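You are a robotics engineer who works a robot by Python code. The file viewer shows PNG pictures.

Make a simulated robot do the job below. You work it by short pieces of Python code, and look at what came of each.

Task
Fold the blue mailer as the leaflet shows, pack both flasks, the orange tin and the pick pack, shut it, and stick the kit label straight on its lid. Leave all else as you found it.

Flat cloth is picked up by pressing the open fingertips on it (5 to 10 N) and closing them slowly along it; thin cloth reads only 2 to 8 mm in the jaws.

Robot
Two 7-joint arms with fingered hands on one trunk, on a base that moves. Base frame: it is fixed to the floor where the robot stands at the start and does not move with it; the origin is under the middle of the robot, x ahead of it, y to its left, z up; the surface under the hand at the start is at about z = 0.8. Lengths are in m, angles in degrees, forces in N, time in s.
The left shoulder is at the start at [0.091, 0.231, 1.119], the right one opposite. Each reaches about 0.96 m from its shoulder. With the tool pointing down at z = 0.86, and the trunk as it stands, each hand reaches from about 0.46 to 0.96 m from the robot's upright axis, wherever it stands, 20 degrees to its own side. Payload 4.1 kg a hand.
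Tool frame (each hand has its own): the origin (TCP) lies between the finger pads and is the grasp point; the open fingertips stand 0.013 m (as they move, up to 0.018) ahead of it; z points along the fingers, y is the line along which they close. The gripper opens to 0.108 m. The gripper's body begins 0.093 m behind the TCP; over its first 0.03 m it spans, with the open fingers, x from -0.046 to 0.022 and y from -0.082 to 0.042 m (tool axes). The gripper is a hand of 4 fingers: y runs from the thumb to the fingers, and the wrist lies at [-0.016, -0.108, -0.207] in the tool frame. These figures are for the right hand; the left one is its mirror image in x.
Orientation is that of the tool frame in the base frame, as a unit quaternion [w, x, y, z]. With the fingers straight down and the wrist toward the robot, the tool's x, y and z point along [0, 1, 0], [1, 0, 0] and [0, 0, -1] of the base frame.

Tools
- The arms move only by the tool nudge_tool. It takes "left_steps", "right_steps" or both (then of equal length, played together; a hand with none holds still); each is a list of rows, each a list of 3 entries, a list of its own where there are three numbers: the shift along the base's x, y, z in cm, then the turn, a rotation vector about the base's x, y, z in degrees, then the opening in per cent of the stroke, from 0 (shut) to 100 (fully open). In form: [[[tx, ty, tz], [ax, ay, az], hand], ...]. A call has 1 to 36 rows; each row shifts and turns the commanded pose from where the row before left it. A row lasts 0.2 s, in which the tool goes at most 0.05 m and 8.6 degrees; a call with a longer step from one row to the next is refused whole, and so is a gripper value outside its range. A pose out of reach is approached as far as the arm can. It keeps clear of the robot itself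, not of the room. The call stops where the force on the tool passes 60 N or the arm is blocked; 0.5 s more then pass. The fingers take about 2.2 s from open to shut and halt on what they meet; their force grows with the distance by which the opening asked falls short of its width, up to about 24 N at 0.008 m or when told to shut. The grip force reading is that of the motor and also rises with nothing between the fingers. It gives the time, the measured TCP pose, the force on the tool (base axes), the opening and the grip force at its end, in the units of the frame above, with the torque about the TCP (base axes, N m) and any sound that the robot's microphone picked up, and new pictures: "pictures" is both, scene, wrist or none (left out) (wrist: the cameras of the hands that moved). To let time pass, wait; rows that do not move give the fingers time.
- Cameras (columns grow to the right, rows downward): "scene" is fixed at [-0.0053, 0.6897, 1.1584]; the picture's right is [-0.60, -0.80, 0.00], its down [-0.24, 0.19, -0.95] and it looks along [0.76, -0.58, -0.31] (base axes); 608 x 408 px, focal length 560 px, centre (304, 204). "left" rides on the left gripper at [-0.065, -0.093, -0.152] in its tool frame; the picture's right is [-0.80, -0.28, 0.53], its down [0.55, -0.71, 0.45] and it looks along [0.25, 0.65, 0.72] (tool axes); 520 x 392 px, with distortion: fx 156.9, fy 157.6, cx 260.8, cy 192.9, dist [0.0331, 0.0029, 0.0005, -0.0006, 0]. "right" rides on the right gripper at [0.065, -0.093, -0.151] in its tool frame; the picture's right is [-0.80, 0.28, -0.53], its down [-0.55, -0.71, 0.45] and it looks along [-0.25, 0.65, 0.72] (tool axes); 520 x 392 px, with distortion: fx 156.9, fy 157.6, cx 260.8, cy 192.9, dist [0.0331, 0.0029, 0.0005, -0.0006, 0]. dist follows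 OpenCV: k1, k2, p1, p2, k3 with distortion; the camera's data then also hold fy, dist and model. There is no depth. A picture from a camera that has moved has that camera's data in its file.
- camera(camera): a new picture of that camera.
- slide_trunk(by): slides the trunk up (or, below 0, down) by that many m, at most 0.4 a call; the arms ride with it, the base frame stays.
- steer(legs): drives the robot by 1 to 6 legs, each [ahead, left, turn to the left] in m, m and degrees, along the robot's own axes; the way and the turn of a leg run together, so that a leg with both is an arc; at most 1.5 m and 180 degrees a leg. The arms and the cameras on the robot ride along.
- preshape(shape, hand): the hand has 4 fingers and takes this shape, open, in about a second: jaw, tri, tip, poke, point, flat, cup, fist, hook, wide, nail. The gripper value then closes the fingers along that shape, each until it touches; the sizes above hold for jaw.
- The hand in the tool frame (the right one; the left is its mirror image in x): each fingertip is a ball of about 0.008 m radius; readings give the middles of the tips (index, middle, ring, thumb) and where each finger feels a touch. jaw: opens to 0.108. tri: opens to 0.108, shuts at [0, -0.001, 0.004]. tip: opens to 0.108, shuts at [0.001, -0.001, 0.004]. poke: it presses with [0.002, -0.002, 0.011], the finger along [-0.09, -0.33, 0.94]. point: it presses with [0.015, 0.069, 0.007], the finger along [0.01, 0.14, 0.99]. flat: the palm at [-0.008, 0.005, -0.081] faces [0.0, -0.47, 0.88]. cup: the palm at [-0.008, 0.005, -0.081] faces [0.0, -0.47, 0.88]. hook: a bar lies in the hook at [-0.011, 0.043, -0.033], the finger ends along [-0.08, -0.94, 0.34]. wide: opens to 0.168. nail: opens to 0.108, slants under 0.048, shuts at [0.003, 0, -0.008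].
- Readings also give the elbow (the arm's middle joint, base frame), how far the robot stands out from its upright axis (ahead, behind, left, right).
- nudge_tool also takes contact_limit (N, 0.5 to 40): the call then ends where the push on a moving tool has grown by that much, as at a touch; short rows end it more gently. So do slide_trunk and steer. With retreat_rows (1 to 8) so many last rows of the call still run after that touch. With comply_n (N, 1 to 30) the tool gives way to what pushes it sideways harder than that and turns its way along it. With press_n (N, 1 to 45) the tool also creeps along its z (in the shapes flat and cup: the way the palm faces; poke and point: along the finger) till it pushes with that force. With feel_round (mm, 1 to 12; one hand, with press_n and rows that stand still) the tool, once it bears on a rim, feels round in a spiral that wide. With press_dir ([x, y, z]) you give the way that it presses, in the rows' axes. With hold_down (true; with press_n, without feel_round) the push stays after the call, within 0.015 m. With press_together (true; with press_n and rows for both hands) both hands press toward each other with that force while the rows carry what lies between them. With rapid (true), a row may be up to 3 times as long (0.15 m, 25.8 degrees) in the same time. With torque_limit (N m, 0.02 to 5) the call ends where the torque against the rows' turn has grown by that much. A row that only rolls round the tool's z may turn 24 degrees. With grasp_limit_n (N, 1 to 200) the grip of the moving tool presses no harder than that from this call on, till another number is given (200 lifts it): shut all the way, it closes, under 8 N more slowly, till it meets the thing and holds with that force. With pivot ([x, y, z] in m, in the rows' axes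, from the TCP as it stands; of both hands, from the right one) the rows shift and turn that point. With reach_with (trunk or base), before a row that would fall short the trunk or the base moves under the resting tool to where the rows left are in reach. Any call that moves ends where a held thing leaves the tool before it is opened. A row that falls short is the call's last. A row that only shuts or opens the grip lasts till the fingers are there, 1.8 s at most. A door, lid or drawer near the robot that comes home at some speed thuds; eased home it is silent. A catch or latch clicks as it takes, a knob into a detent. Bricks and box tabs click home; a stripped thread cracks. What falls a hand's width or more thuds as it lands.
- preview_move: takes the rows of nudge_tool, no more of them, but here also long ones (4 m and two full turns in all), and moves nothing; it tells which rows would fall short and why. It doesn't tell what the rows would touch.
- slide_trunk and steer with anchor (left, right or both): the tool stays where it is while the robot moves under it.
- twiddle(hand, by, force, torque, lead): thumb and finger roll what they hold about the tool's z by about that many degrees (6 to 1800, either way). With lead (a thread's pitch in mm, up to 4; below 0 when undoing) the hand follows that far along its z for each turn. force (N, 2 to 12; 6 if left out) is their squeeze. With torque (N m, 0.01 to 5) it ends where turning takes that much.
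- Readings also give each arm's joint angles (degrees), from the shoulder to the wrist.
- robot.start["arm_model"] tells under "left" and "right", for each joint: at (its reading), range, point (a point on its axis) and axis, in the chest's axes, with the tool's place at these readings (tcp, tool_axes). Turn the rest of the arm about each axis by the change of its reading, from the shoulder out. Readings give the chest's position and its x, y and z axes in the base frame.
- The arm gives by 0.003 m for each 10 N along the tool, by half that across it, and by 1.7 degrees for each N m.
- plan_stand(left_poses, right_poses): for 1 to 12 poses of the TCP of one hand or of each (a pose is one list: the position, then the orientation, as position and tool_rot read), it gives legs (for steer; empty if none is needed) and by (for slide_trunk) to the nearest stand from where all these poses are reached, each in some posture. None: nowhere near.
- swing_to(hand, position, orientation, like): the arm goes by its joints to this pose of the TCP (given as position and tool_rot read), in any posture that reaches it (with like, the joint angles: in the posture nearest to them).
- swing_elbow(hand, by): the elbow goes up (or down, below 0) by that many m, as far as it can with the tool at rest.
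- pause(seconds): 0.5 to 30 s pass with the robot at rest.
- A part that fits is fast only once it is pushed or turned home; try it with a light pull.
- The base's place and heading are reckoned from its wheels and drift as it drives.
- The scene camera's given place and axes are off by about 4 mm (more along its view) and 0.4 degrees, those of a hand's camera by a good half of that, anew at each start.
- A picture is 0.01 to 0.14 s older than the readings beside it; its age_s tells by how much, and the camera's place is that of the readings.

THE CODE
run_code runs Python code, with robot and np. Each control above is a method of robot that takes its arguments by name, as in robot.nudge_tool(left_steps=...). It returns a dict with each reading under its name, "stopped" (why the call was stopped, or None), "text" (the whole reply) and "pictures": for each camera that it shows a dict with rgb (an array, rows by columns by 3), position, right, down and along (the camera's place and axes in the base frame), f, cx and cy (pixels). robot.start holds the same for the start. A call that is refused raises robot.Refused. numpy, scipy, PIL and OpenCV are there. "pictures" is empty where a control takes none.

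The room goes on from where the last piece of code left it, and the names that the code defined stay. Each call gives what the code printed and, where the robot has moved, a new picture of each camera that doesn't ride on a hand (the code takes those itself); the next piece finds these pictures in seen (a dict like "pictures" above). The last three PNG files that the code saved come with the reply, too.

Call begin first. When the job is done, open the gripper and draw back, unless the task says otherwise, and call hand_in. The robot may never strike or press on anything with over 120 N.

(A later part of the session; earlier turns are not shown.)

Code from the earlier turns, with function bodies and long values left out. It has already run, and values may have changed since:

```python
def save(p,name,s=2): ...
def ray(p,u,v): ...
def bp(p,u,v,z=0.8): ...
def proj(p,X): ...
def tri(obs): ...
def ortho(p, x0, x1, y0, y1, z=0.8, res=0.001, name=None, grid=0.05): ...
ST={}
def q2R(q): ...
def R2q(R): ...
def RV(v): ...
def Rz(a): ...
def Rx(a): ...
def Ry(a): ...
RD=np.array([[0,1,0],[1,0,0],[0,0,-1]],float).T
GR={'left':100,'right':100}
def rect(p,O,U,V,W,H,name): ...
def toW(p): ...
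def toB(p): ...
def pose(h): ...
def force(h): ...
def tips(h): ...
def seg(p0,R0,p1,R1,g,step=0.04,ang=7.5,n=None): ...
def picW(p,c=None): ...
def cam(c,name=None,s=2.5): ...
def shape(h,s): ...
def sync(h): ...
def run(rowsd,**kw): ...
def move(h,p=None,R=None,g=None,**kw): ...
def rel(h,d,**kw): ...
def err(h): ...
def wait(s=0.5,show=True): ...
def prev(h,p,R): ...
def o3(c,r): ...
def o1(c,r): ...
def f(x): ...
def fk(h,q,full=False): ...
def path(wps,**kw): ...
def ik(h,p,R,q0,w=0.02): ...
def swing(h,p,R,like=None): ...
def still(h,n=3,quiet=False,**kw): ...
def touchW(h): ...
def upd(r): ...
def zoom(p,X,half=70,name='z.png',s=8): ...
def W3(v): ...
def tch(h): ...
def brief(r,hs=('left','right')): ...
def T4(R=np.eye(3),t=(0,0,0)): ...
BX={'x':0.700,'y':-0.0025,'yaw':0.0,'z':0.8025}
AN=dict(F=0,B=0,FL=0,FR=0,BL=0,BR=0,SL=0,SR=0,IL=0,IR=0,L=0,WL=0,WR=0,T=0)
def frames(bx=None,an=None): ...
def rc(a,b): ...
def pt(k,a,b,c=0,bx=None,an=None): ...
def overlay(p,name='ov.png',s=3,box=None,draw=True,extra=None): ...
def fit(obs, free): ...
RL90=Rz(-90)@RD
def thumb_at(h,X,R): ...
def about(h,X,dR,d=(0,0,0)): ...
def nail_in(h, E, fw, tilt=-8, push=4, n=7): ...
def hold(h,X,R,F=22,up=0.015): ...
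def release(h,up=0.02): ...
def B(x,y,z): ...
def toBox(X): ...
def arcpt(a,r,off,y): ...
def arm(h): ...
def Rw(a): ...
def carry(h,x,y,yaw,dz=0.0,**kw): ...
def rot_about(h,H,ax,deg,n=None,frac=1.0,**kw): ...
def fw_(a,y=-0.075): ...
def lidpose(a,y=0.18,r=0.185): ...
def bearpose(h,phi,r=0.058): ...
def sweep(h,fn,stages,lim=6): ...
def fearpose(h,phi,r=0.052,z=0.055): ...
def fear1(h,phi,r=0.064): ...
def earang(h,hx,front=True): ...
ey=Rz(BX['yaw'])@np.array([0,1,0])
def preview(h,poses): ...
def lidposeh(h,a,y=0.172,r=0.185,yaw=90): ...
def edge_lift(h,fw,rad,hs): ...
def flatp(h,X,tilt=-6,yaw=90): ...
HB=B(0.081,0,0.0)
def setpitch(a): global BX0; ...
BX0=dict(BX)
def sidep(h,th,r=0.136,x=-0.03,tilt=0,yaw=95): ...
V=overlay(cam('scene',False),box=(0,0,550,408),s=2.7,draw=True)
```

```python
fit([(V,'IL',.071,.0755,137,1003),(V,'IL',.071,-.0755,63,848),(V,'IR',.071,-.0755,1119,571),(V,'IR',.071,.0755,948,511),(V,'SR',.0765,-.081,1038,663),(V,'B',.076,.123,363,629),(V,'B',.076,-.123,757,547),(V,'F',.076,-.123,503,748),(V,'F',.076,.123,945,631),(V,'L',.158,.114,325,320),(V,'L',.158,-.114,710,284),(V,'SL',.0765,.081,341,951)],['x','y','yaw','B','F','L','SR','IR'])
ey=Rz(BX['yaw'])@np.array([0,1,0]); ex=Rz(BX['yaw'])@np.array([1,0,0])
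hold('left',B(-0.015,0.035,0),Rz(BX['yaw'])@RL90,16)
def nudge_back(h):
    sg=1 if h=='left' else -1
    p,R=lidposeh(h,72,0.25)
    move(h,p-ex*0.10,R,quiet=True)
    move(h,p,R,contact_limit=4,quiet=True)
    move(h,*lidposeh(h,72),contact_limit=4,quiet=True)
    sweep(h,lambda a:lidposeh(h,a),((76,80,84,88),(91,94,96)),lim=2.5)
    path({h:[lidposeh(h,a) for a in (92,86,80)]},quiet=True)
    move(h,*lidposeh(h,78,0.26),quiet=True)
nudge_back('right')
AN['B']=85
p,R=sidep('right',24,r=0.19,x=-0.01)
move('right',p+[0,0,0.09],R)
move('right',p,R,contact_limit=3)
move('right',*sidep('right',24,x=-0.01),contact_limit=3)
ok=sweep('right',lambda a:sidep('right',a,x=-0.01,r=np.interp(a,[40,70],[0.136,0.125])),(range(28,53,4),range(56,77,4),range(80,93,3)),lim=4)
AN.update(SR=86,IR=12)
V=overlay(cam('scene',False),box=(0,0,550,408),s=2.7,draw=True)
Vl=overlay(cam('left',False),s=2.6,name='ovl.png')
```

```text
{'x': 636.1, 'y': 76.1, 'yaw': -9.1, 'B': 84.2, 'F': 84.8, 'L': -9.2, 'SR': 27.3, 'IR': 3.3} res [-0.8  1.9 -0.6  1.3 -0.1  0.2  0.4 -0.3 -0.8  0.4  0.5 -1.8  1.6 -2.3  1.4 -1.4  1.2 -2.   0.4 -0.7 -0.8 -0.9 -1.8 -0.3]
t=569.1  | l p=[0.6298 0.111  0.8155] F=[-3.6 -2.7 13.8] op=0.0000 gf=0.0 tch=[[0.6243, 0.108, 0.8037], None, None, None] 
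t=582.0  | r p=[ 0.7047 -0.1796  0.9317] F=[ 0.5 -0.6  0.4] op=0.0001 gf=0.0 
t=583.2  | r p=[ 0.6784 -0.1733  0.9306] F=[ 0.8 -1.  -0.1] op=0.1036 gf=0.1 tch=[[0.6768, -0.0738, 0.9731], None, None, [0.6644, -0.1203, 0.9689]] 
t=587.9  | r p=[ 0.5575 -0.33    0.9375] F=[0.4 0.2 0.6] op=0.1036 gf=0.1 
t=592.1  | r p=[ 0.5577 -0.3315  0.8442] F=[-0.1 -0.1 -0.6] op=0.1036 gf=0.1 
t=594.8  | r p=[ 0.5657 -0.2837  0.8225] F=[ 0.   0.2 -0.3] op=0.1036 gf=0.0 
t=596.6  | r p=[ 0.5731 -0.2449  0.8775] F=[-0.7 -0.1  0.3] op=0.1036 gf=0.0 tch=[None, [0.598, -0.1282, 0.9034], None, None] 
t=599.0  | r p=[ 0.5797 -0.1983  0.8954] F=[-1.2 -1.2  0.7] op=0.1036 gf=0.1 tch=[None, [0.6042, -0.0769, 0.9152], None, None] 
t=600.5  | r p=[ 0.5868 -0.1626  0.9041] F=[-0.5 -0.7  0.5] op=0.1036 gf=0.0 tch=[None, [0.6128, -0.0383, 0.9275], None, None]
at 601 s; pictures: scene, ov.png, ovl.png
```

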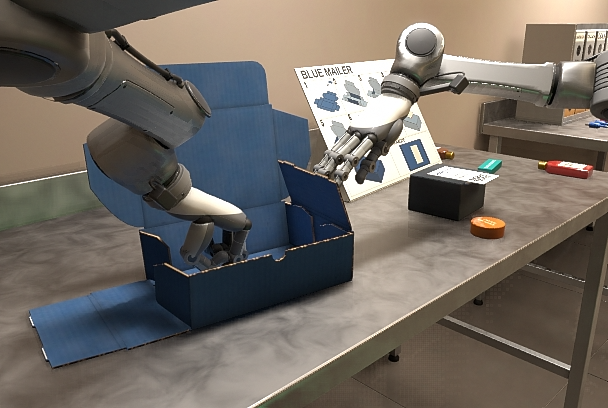

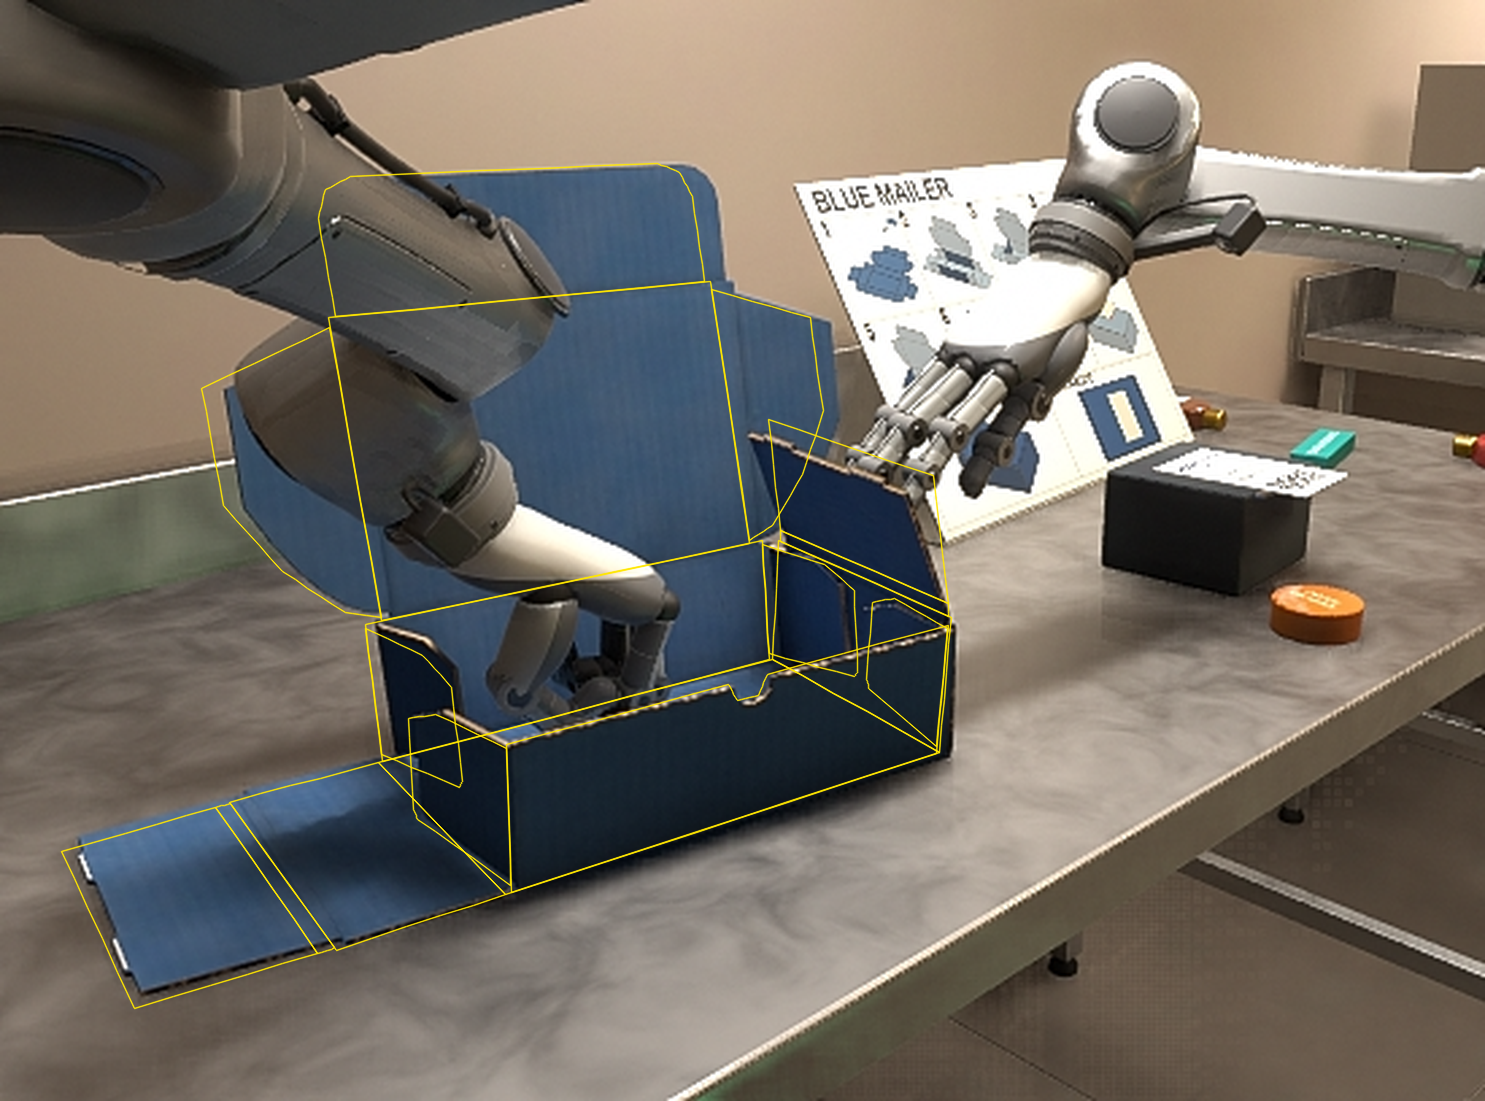

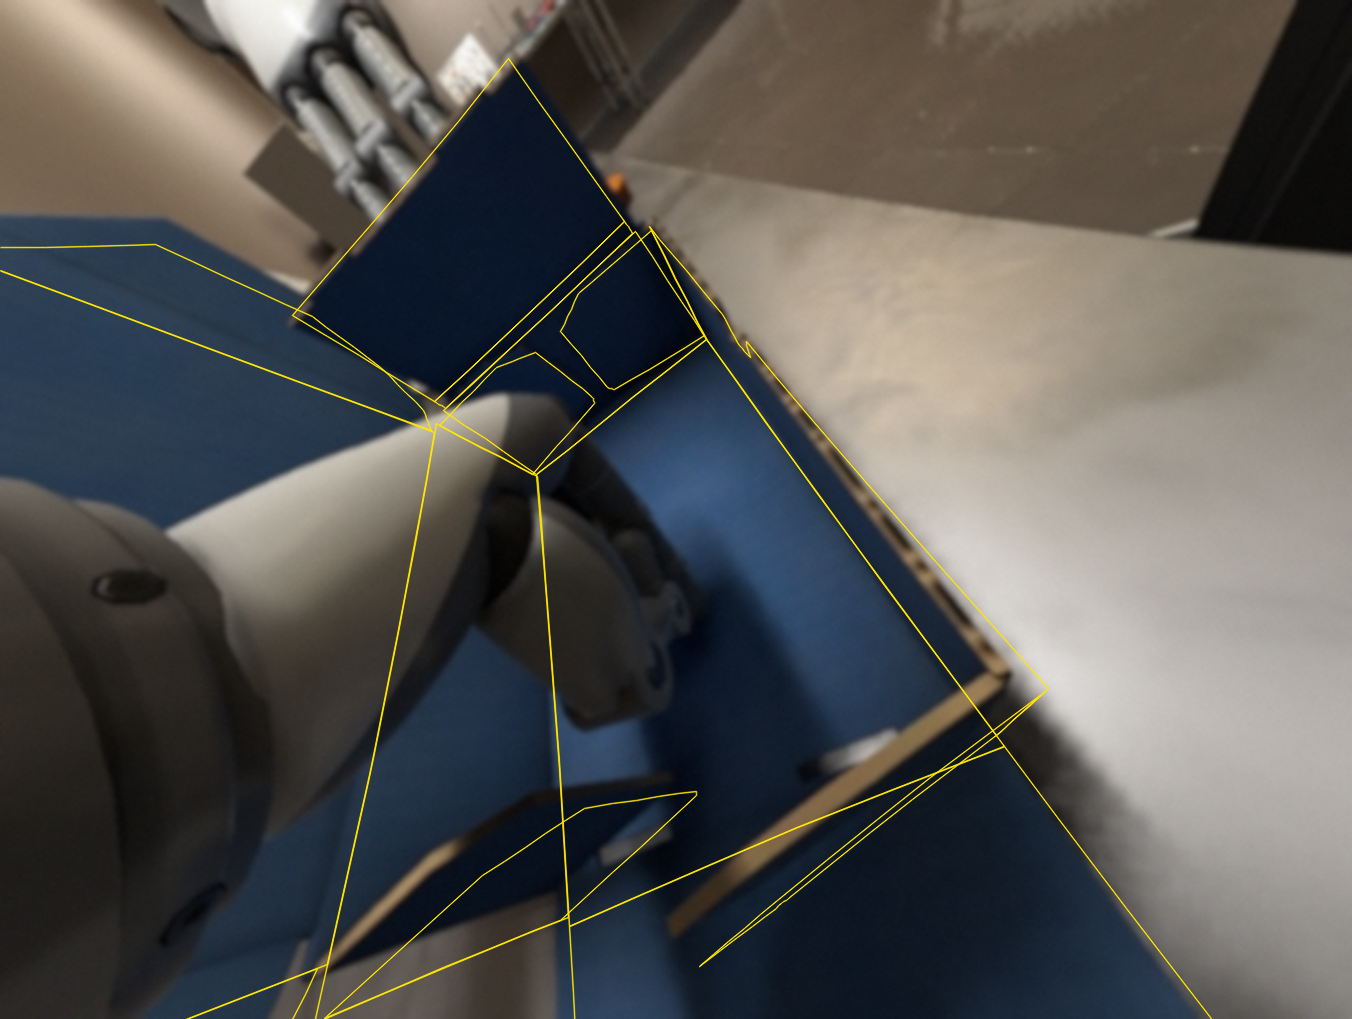

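```python
fit([(V,'IL',.071,.0755,140,992),(V,'IL',.071,-.0755,79,838),(V,'IR',.071,-.0755,908,492),(V,'IR',.071,.0755,750,436),(V,'B',.076,.123,378,624),(V,'F',.076,-.123,507,745),(V,'F',.076,.123,952,627),(V,'base',-.081,-.1255,951,752),(V,'base',-.081,.1255,511,889),(V,'L',.158,-.114,733,282),(V,'SL',.0765,-.081,247,792)],['x','y','yaw','B','F','L','IR'])
ey=Rz(BX['yaw'])@np.array([0,1,0]); ex=Rz(BX['yaw'])@np.array([1,0,0])
def rollpt(psi,r=0.055,off=0.0098):
    t=np.radians(psi)
    return (0.007*np.sin(t/2)+r*np.sin(t)-off*np.cos(t), 0.078+0.007*np.cos(t/2)+r*np.cos(t)+off*np.sin(t))
def rollflat(h,psi,x=-0.005):
    sg=1 if h=='left' else -1; u,z=rollpt(psi)
    return flatp(h,B(x,sg*(0.1255-u),z),tilt=np.interp(psi,[30,100],[0,14]),yaw=92)
ok=sweep('right',lambda a:rollflat('right',a),(range(20,46,5),range(50,76,5),range(80,101,5)),lim=5)
AN.update(SR=90,IR=100)
V=overlay(cam('scene',False),box=(100,50,450,350),s=4,draw=True)
Vl=overlay(cam('left',False),s=2.6,name='ovl.png',draw=False)
```

```text
{'x': 635.5, 'y': 70.3, 'yaw': -10.9, 'B': 88.4, 'F': 85.2, 'L': -12.0, 'IR': 29.7} res [-0.2  0.8 -0.8  0.3 -0.1  1.1  0.6 -0.4  1.2 -1.1  0.8 -2.4  1.7 -0.5 -0.8  0.4 -0.7 -0.3 -0.1 -0.5 -1.6  0.3]
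t=602.4  | r p=[ 0.5838 -0.1291  0.9109] F=[-0.1 -1.1  1.3] op=0.1036 gf=0.1 tch=[None, [0.6163, -0.0103, 0.9239], None, None] 
t=603.9  | r p=[ 0.5875 -0.108   0.9036] F=[-0.7 -1.3  1.5] op=0.1036 gf=0.0 tch=[None, [0.6172, 0.007, 0.9014], None, None] 
t=605.4  | r p=[ 0.589  -0.1024  0.8901] F=[0.1 0.2 2.9] op=0.1036 gf=0.0 tch=[None, [0.618, 0.011, 0.8767], None, None]
at 605 s; pictures: scene, ov.png, ovl.png
```

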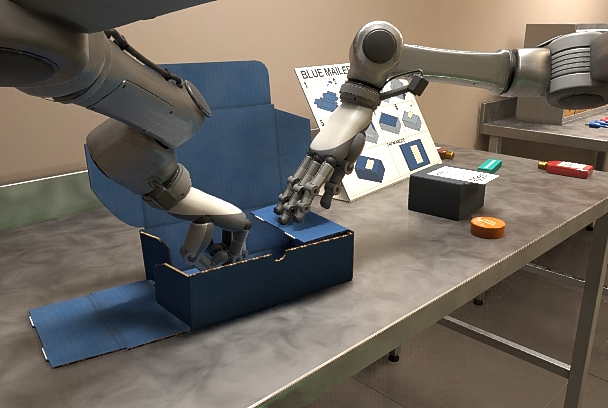

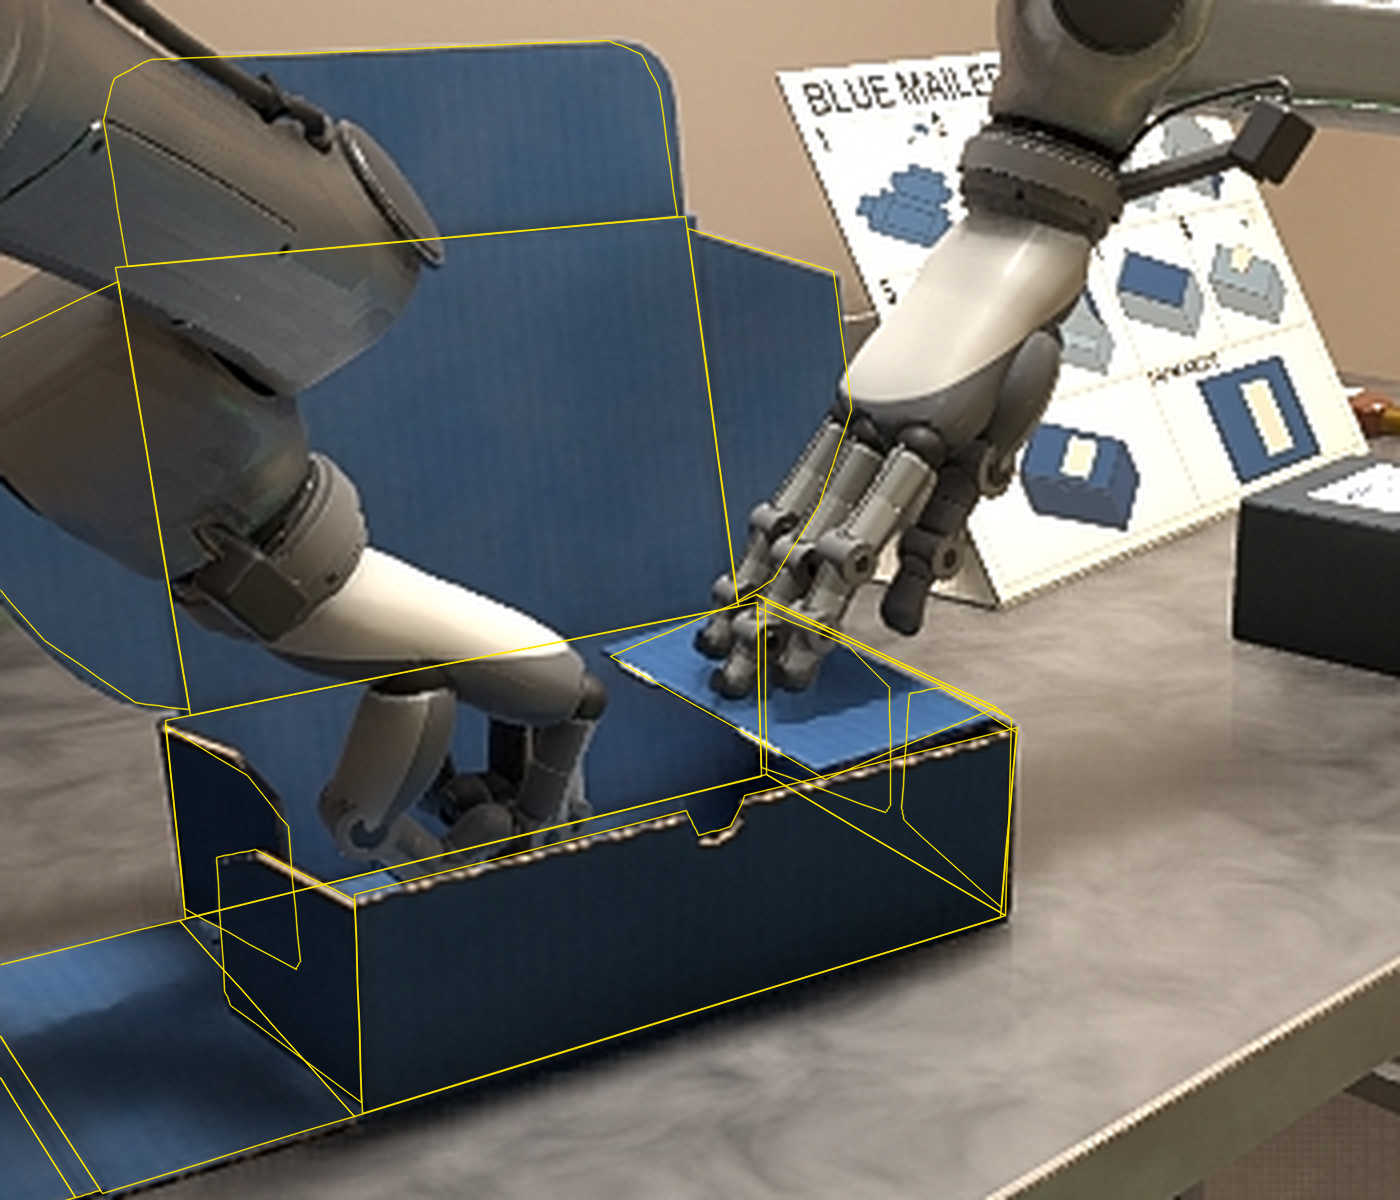

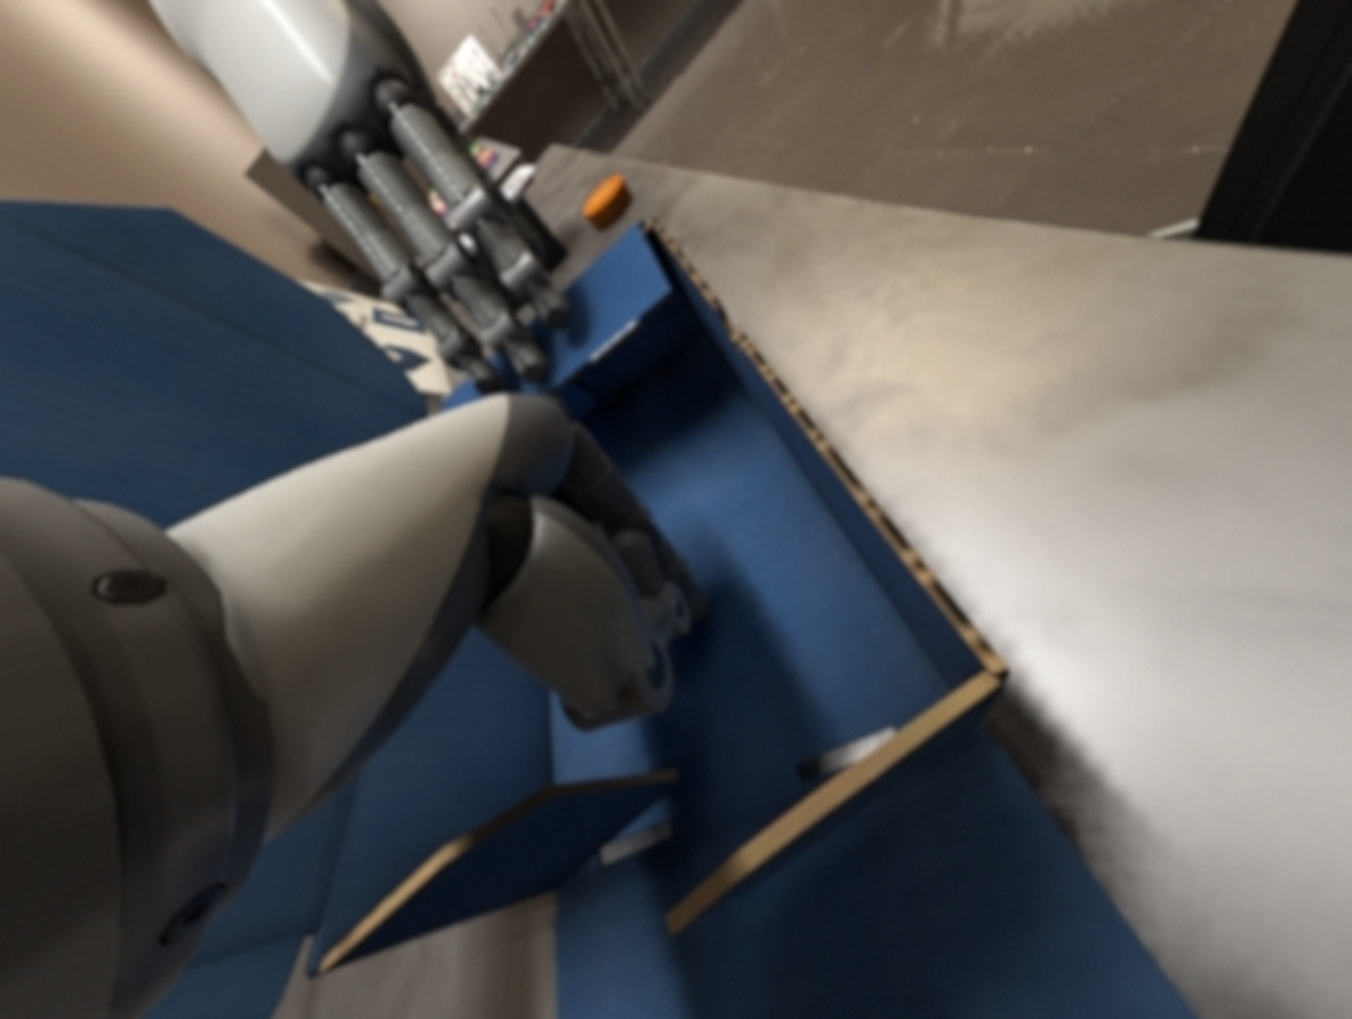

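```python
path({'right':[rollflat('right',a) for a in (90,75,60,45,30)]})
path({'right':[sidep('right',a,x=-0.005,r=0.13) for a in (92,85,78,70,62)]})
rel('right',-ey*0.02+[0,0,0.06])
shape('right','jaw'); move('right',g=60); sync('right'); print(np.array(ST['right_fingertips']))
AN.update(SR=52,IR=52)
V=overlay(cam('scene',False),box=(100,50,450,350),s=4,draw=True)
```

```text
t=606.9  | r p=[ 0.5827 -0.1395  0.9152] F=[0.8 0.1 1.1] op=0.1036 gf=0.2 tch=[None, [0.6159, -0.0213, 0.9326], None, None] 
t=608.4  | r p=[ 0.5713 -0.2318  0.8895] F=[-0.2  0.7  0. ] op=0.1036 gf=0.1 
t=609.8  | r p=[ 0.5667 -0.2506  0.949 ] F=[-0.2  0.1  1.1] op=0.1036 gf=0.0 
t=610.7  | r p=[ 0.5666 -0.2506  0.9489] F=[-0.2 -1.1  0.7] op=0.1056 gf=0.0 
[[ 0.0087  0.0638  0.0028]
 [-0.0097  0.0649  0.0045]
 [-0.0285  0.0661 -0.0001]
 [-0.0069 -0.0572  0.003 ]]
t=612.2  | r p=[ 0.5666 -0.2506  0.9489] F=[0.2 0.  0.1] op=0.0620 gf=0.1 
[[ 0.0088  0.0386  0.0038]
 [-0.0103  0.0389  0.0044]
 [-0.0262  0.0406  0.0008]
 [-0.0039 -0.0379  0.0023]]
at 612 s; pictures: scene, ov.png
```

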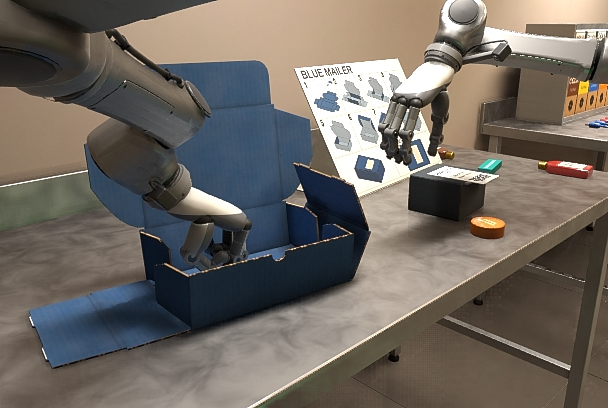

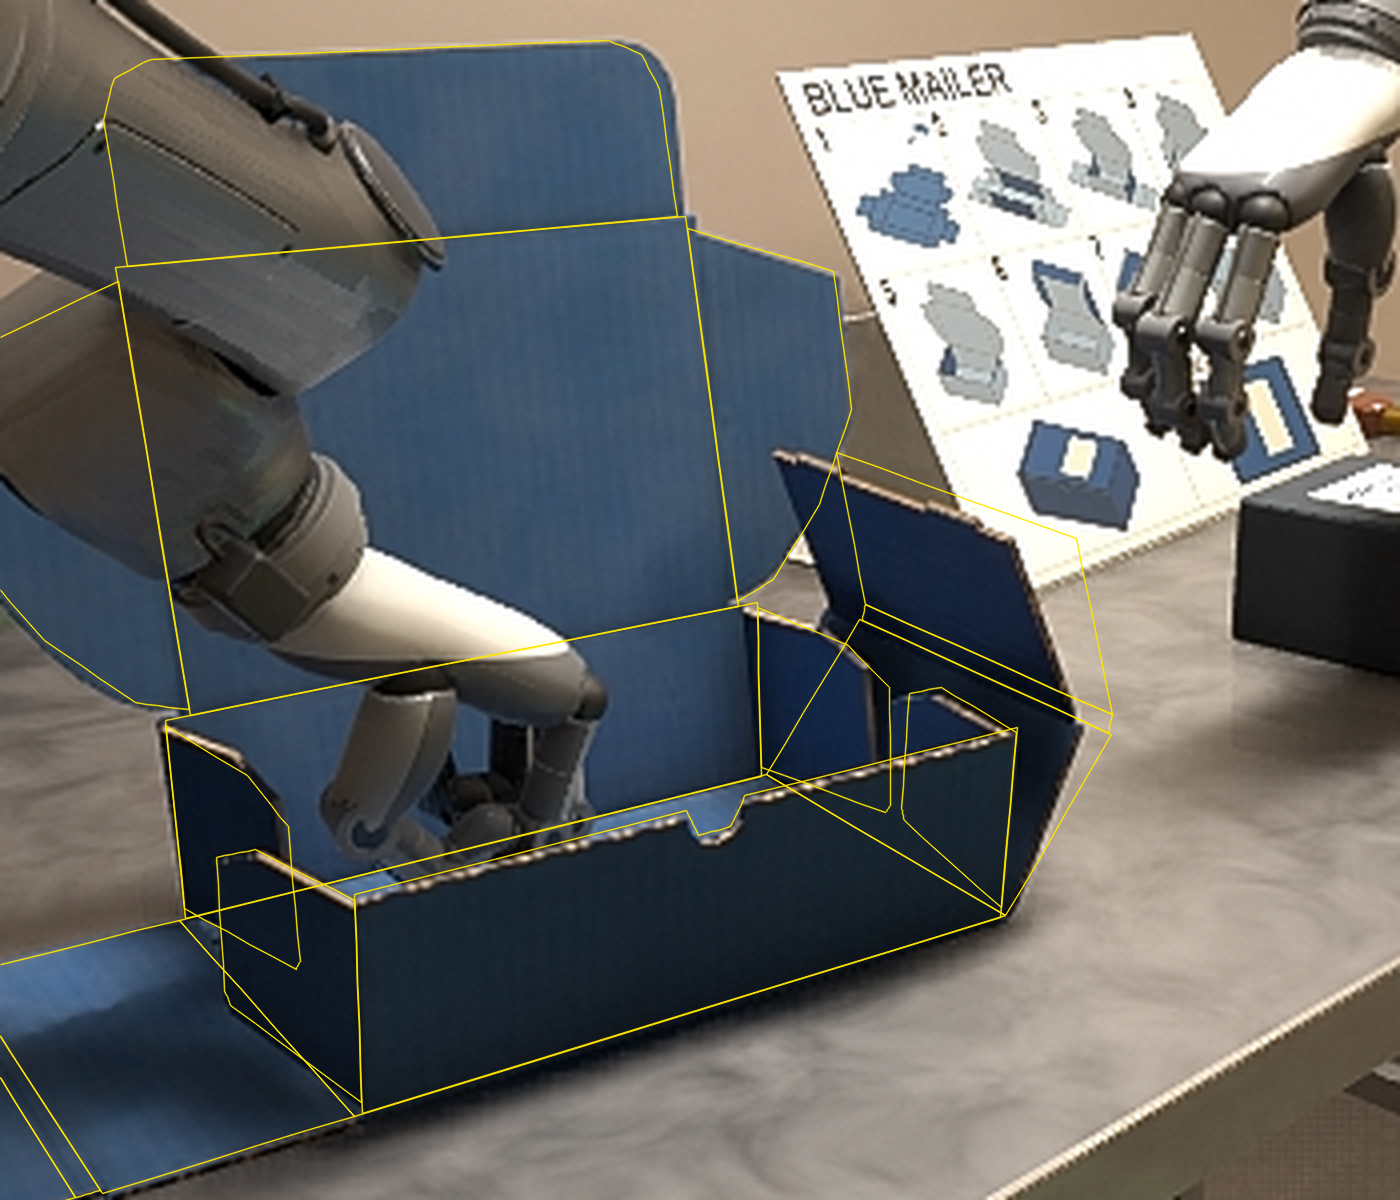

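```python
def jawpose(h,tip,th,x=-0.01):
    sg=1 if h=='left' else -1; tip=np.array(tip);th=np.array(th); d=tip-th; s=np.linalg.norm(d); tilt=np.degrees(np.arctan2(d[1],d[0])); m=(tip+th)/2
    R=Rz(BX['yaw']-sg*90)@Ry(-tilt)@RD
    return B(x,sg*(0.1255-m[0]),m[1])-R@np.array([0,0,0.003]),R,float(np.clip((s-0.0135)/0.108*100,0,100))
THB={60:(-0.028,0.068),75:(-0.017,0.063),90:(-0.012,0.058),105:(-0.011,0.05),120:(-0.0105,0.042),135:(-0.0105,0.036),150:(-0.0105,0.031),165:(-0.0105,0.028),180:(-0.0105,0.026)}
def jroll(h,psi):
    ks=sorted(THB); th=[np.interp(psi,ks,[THB[k][i] for k in ks]) for i in(0,1)]
    return jawpose(h,rollpt(psi,np.interp(psi,[120,180],[0.055,0.052])),th)
for a in (60,75,90,105,120,135,150,165,180): print(a,round(jroll('right',a)[2],1),end='; ')
p,R,g=jawpose('right',(-0.022,0.134),(-0.096,0.083))
q,e=ik('right',p,R,np.array(ST['right_joint angles'])); print(q,e,fk('right',q,True)[2][[3,5]])
move('right',p-ey*0.03+[0,0,0.02],R,g=g)
move('right',p,R,contact_limit=3)
p,R,g=jroll('right',60); move('right',p,R,step=0.008)
for a in (75,90,105,120,135):
    p,R,g=jroll('right',a)
    if abs(g-GR['right'])<3.2: g=None
    r=move('right',p,R,g=g,step=0.004,ang=2)
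    if r['stopped'] or np.linalg.norm(force('right'))>8: break
AN.update(SR=90,IR=a)
print([toBox(t) for t in tips('right')])
V=overlay(cam('scene',False),box=(100,50,450,350),s=4,draw=True)
Vl=overlay(cam('left',False),s=2.6,name='ovl.png',draw=False)
```

```text
60 71.4; 75 65.6; 90 61.5; 105 59.0; 120 54.2; 135 46.4; 150 36.6; 165 25.1; 180 12.8; [ 25.8107  35.3124 -23.4975  81.6989 -71.0752  61.2434 104.6092] 0.006276787754878849 [[ 0.263  -0.4376  0.9645]
 [ 0.5673 -0.3166  1.02  ]]
t=613.7  | r p=[ 0.5849 -0.1423  0.931 ] F=[ 0.1 -0.1  0.3] op=0.0766 gf=0.1 
t=615.6  | r p=[ 0.588  -0.1082  0.9103] F=[ 0.1 -0.3 -0.3] op=0.0766 gf=0.0 
t=618.0  | r p=[ 0.6014 -0.0447  0.8967] F=[ 0.2 -1.3  0.7] op=0.0765 gf=0.1 tch=[None, [0.6244, -0.0031, 0.9122], None, None] 
t=620.0  | r p=[ 0.6032 -0.0339  0.8879] F=[ 1.2 -0.5  2. ] op=0.0729 gf=0.1 tch=[None, [0.6227, 0.0065, 0.9003], None, None] 
t=621.1  | r p=[ 0.6053 -0.0275  0.8777] F=[-0.7 -0.2  2.5] op=0.0677 gf=0.1 tch=[None, [0.622, 0.0118, 0.8838], None, None] 
t=622.2  | r p=[ 0.6064 -0.0272  0.8674] F=[ 0.4 -0.2  2.1] op=0.0664 gf=0.0 tch=[None, [0.6248, 0.0128, 0.8698], None, None] 
t=623.3  | r p=[ 0.605  -0.028   0.8572] F=[-1.6 -1.6  3.6] op=0.0551 gf=2.4 tch=[[0.6031, 0.0053, 0.8577], [0.6207, 0.0071, 0.8553], None, [0.603, -0.052, 0.8445]] 
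t=624.4  | r p=[ 0.605  -0.0317  0.8472] F=[ 0.4 -1.3  2.9] op=0.0455 gf=2.1 tch=[[0.6011, -0.0036, 0.8447], [0.6202, -0.0066, 0.8443], None, [0.6027, -0.0535, 0.8392]] 
[array([-0.0201, -0.0759,  0.0483]), array([-0.0002, -0.0728,  0.0507]), array([ 0.0169, -0.0778,  0.0527]), array([-0.0084, -0.1351,  0.0378])]
at 624 s; pictures: scene, ov.png, ovl.png
```

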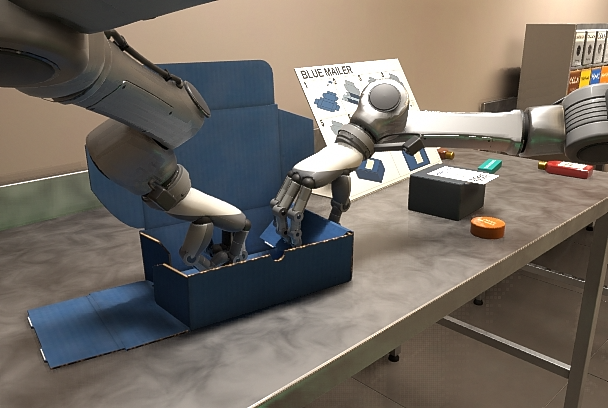

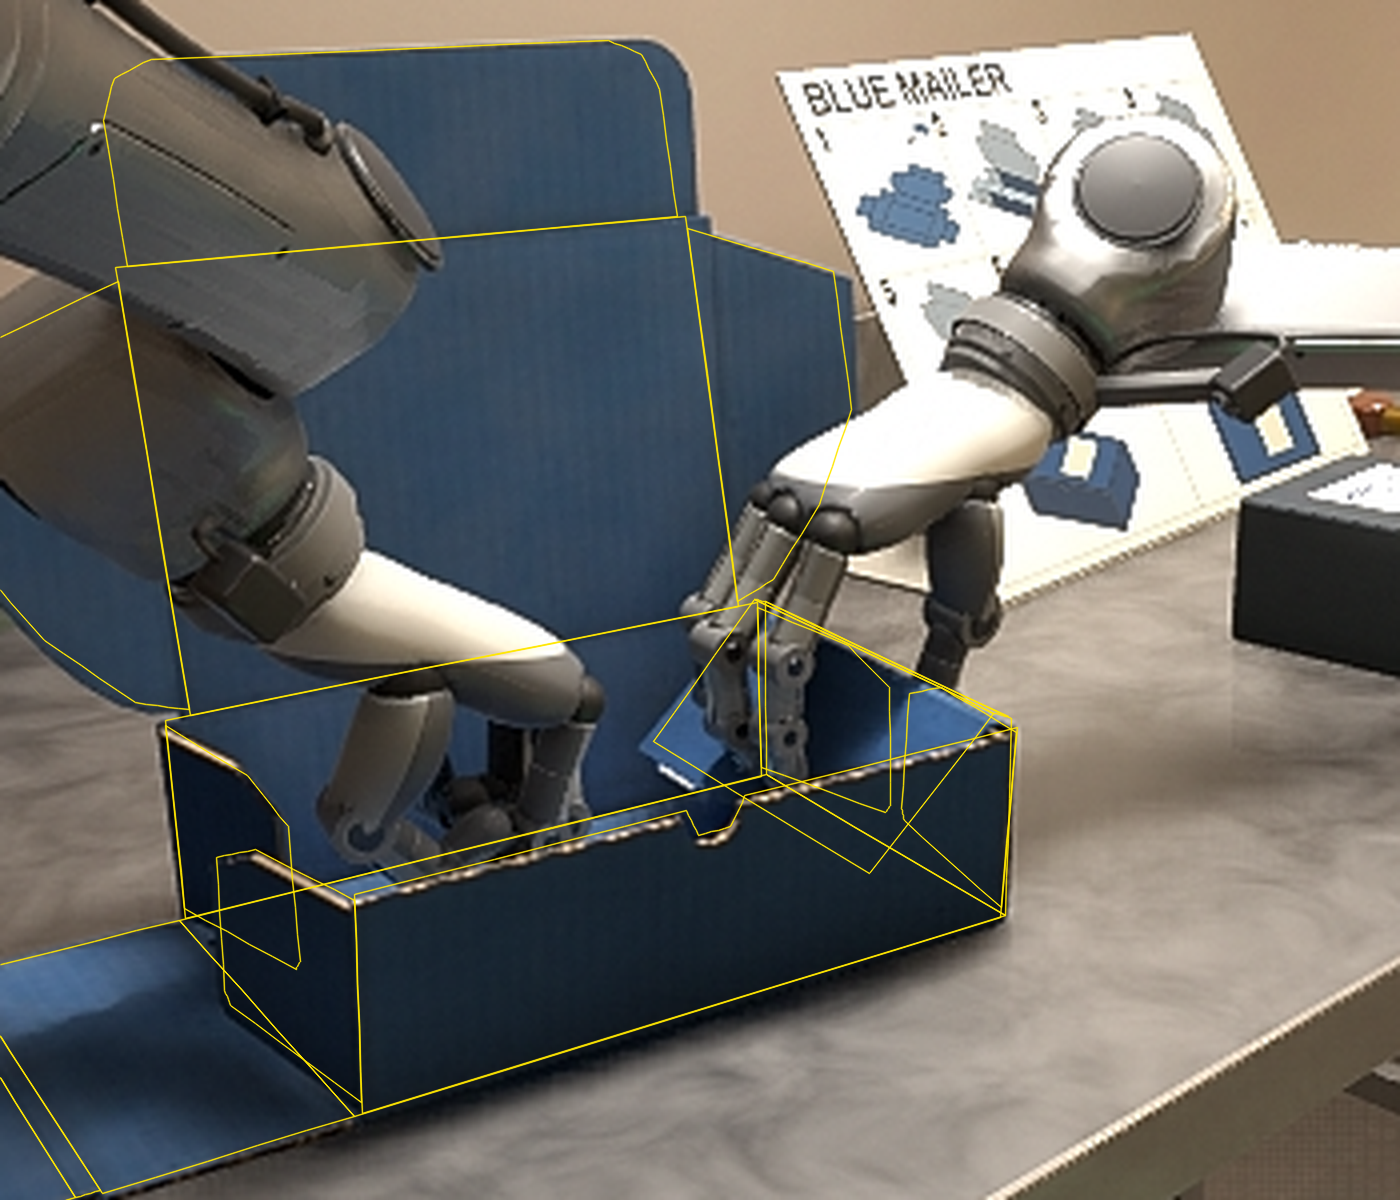

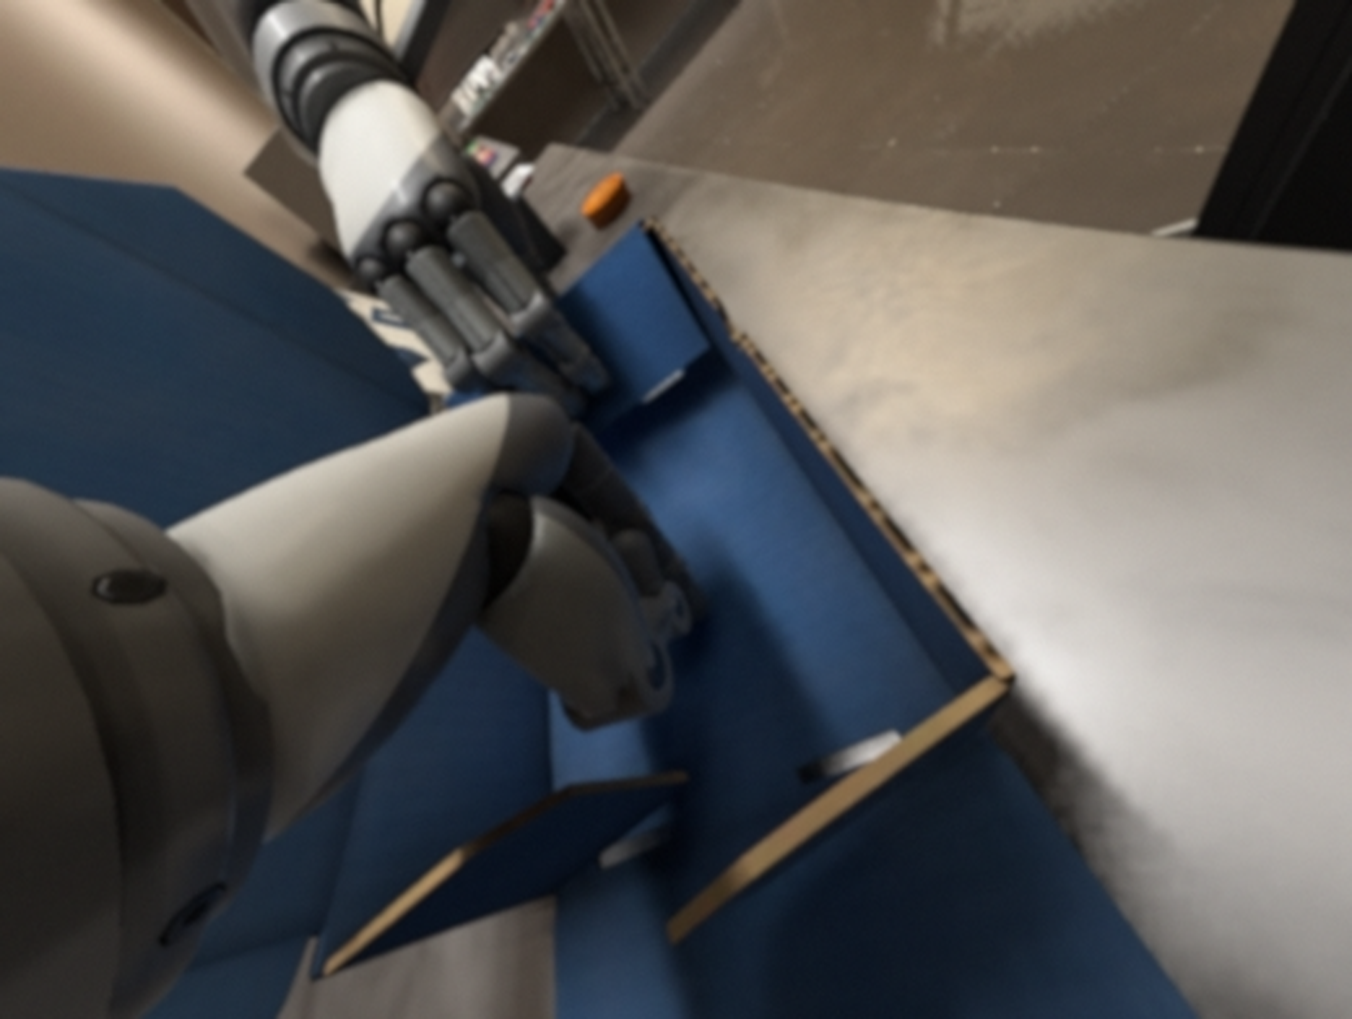

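```python
for a in (143,150,158,165,172,180):
    p,R,g=jroll('right',a)
    r=move('right',p,R,g=g,step=0.003,ang=2)
    print(a,g,[toBox(t) for t in tips('right')[[1,3]]])
    if r['stopped'] or np.linalg.norm(force('right'))>9: break
AN.update(SR=90,IR=a)
V=overlay(cam('scene',False),box=(100,50,450,350),s=4,draw=False)
Vl=overlay(cam('left',False),s=2.6,name='ovl.png',draw=False)
```

```text
t=625.4  | r p=[ 0.6037 -0.032   0.8421] F=[0.3 0.1 2.3] op=0.0444 gf=0.0 tch=[[0.5997, -0.005, 0.8381], None, None, None] 
143 41.388961017126405 [array([-0.0021, -0.0745,  0.0424]), array([-0.0097, -0.1359,  0.0338])]
t=626.3  | r p=[ 0.6036 -0.0369  0.8385] F=[ 1.  -2.4  1.6] op=0.0378 gf=5.5 tch=[[0.5993, -0.0142, 0.8351], None, [0.6336, -0.0238, 0.8385], [0.6016, -0.0547, 0.8336]] 
150 36.587618577718736 [array([-0.0015, -0.0848,  0.0383]), array([-0.0091, -0.1357,  0.032 ])]
t=627.2  | r p=[ 0.6045 -0.0387  0.8376] F=[-1.2 -0.8  1.9] op=0.0325 gf=2.5 tch=[[0.5988, -0.0194, 0.8328], None, [0.6336, -0.0293, 0.8372], [0.6035, -0.0533, 0.8335]] 
158 30.606732101409612 [array([ 0.0007, -0.0879,  0.0355]), array([-0.0092, -0.1336,  0.0337])]
t=628.2  | r p=[ 0.6026 -0.0438  0.8327] F=[ 1.2 -2.3  2.1] op=0.0286 gf=10.9 tch=[[0.5958, -0.0282, 0.8294], [0.6147, -0.0314, 0.8301], [0.6315, -0.0355, 0.8325], [0.601, -0.0534, 0.8301]] 
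165 25.125661881385785 [array([-0.0008, -0.0989,  0.0314]), array([-0.0106, -0.135 ,  0.0308])]
t=629.1  | r p=[ 0.6025 -0.0424  0.8336] F=[3.1 0.2 3.6] op=0.0247 gf=15.9 tch=[[0.596, -0.0266, 0.8294], [0.6159, -0.0311, 0.83], [0.6315, -0.0346, 0.833], [0.6003, -0.0523, 0.8311]] 
172 19.43691859397865 [array([-0.0011, -0.0972,  0.0318]), array([-0.0104, -0.1331,  0.0307])]
t=630.0  | r p=[ 0.6015 -0.0449  0.8348] F=[3.4 8.7 8.1] op=0.0224 gf=23.8 tch=[[0.5956, -0.0286, 0.8297], [0.6129, -0.0324, 0.8297], [0.631, -0.0356, 0.8326], [0.5996, -0.0545, 0.833]] 
180 12.777777777777782 [array([-0.0016, -0.0998,  0.0327]), array([-0.0113, -0.1341,  0.033 ])]
at 630 s; pictures: scene, ov.png, ovl.png
```

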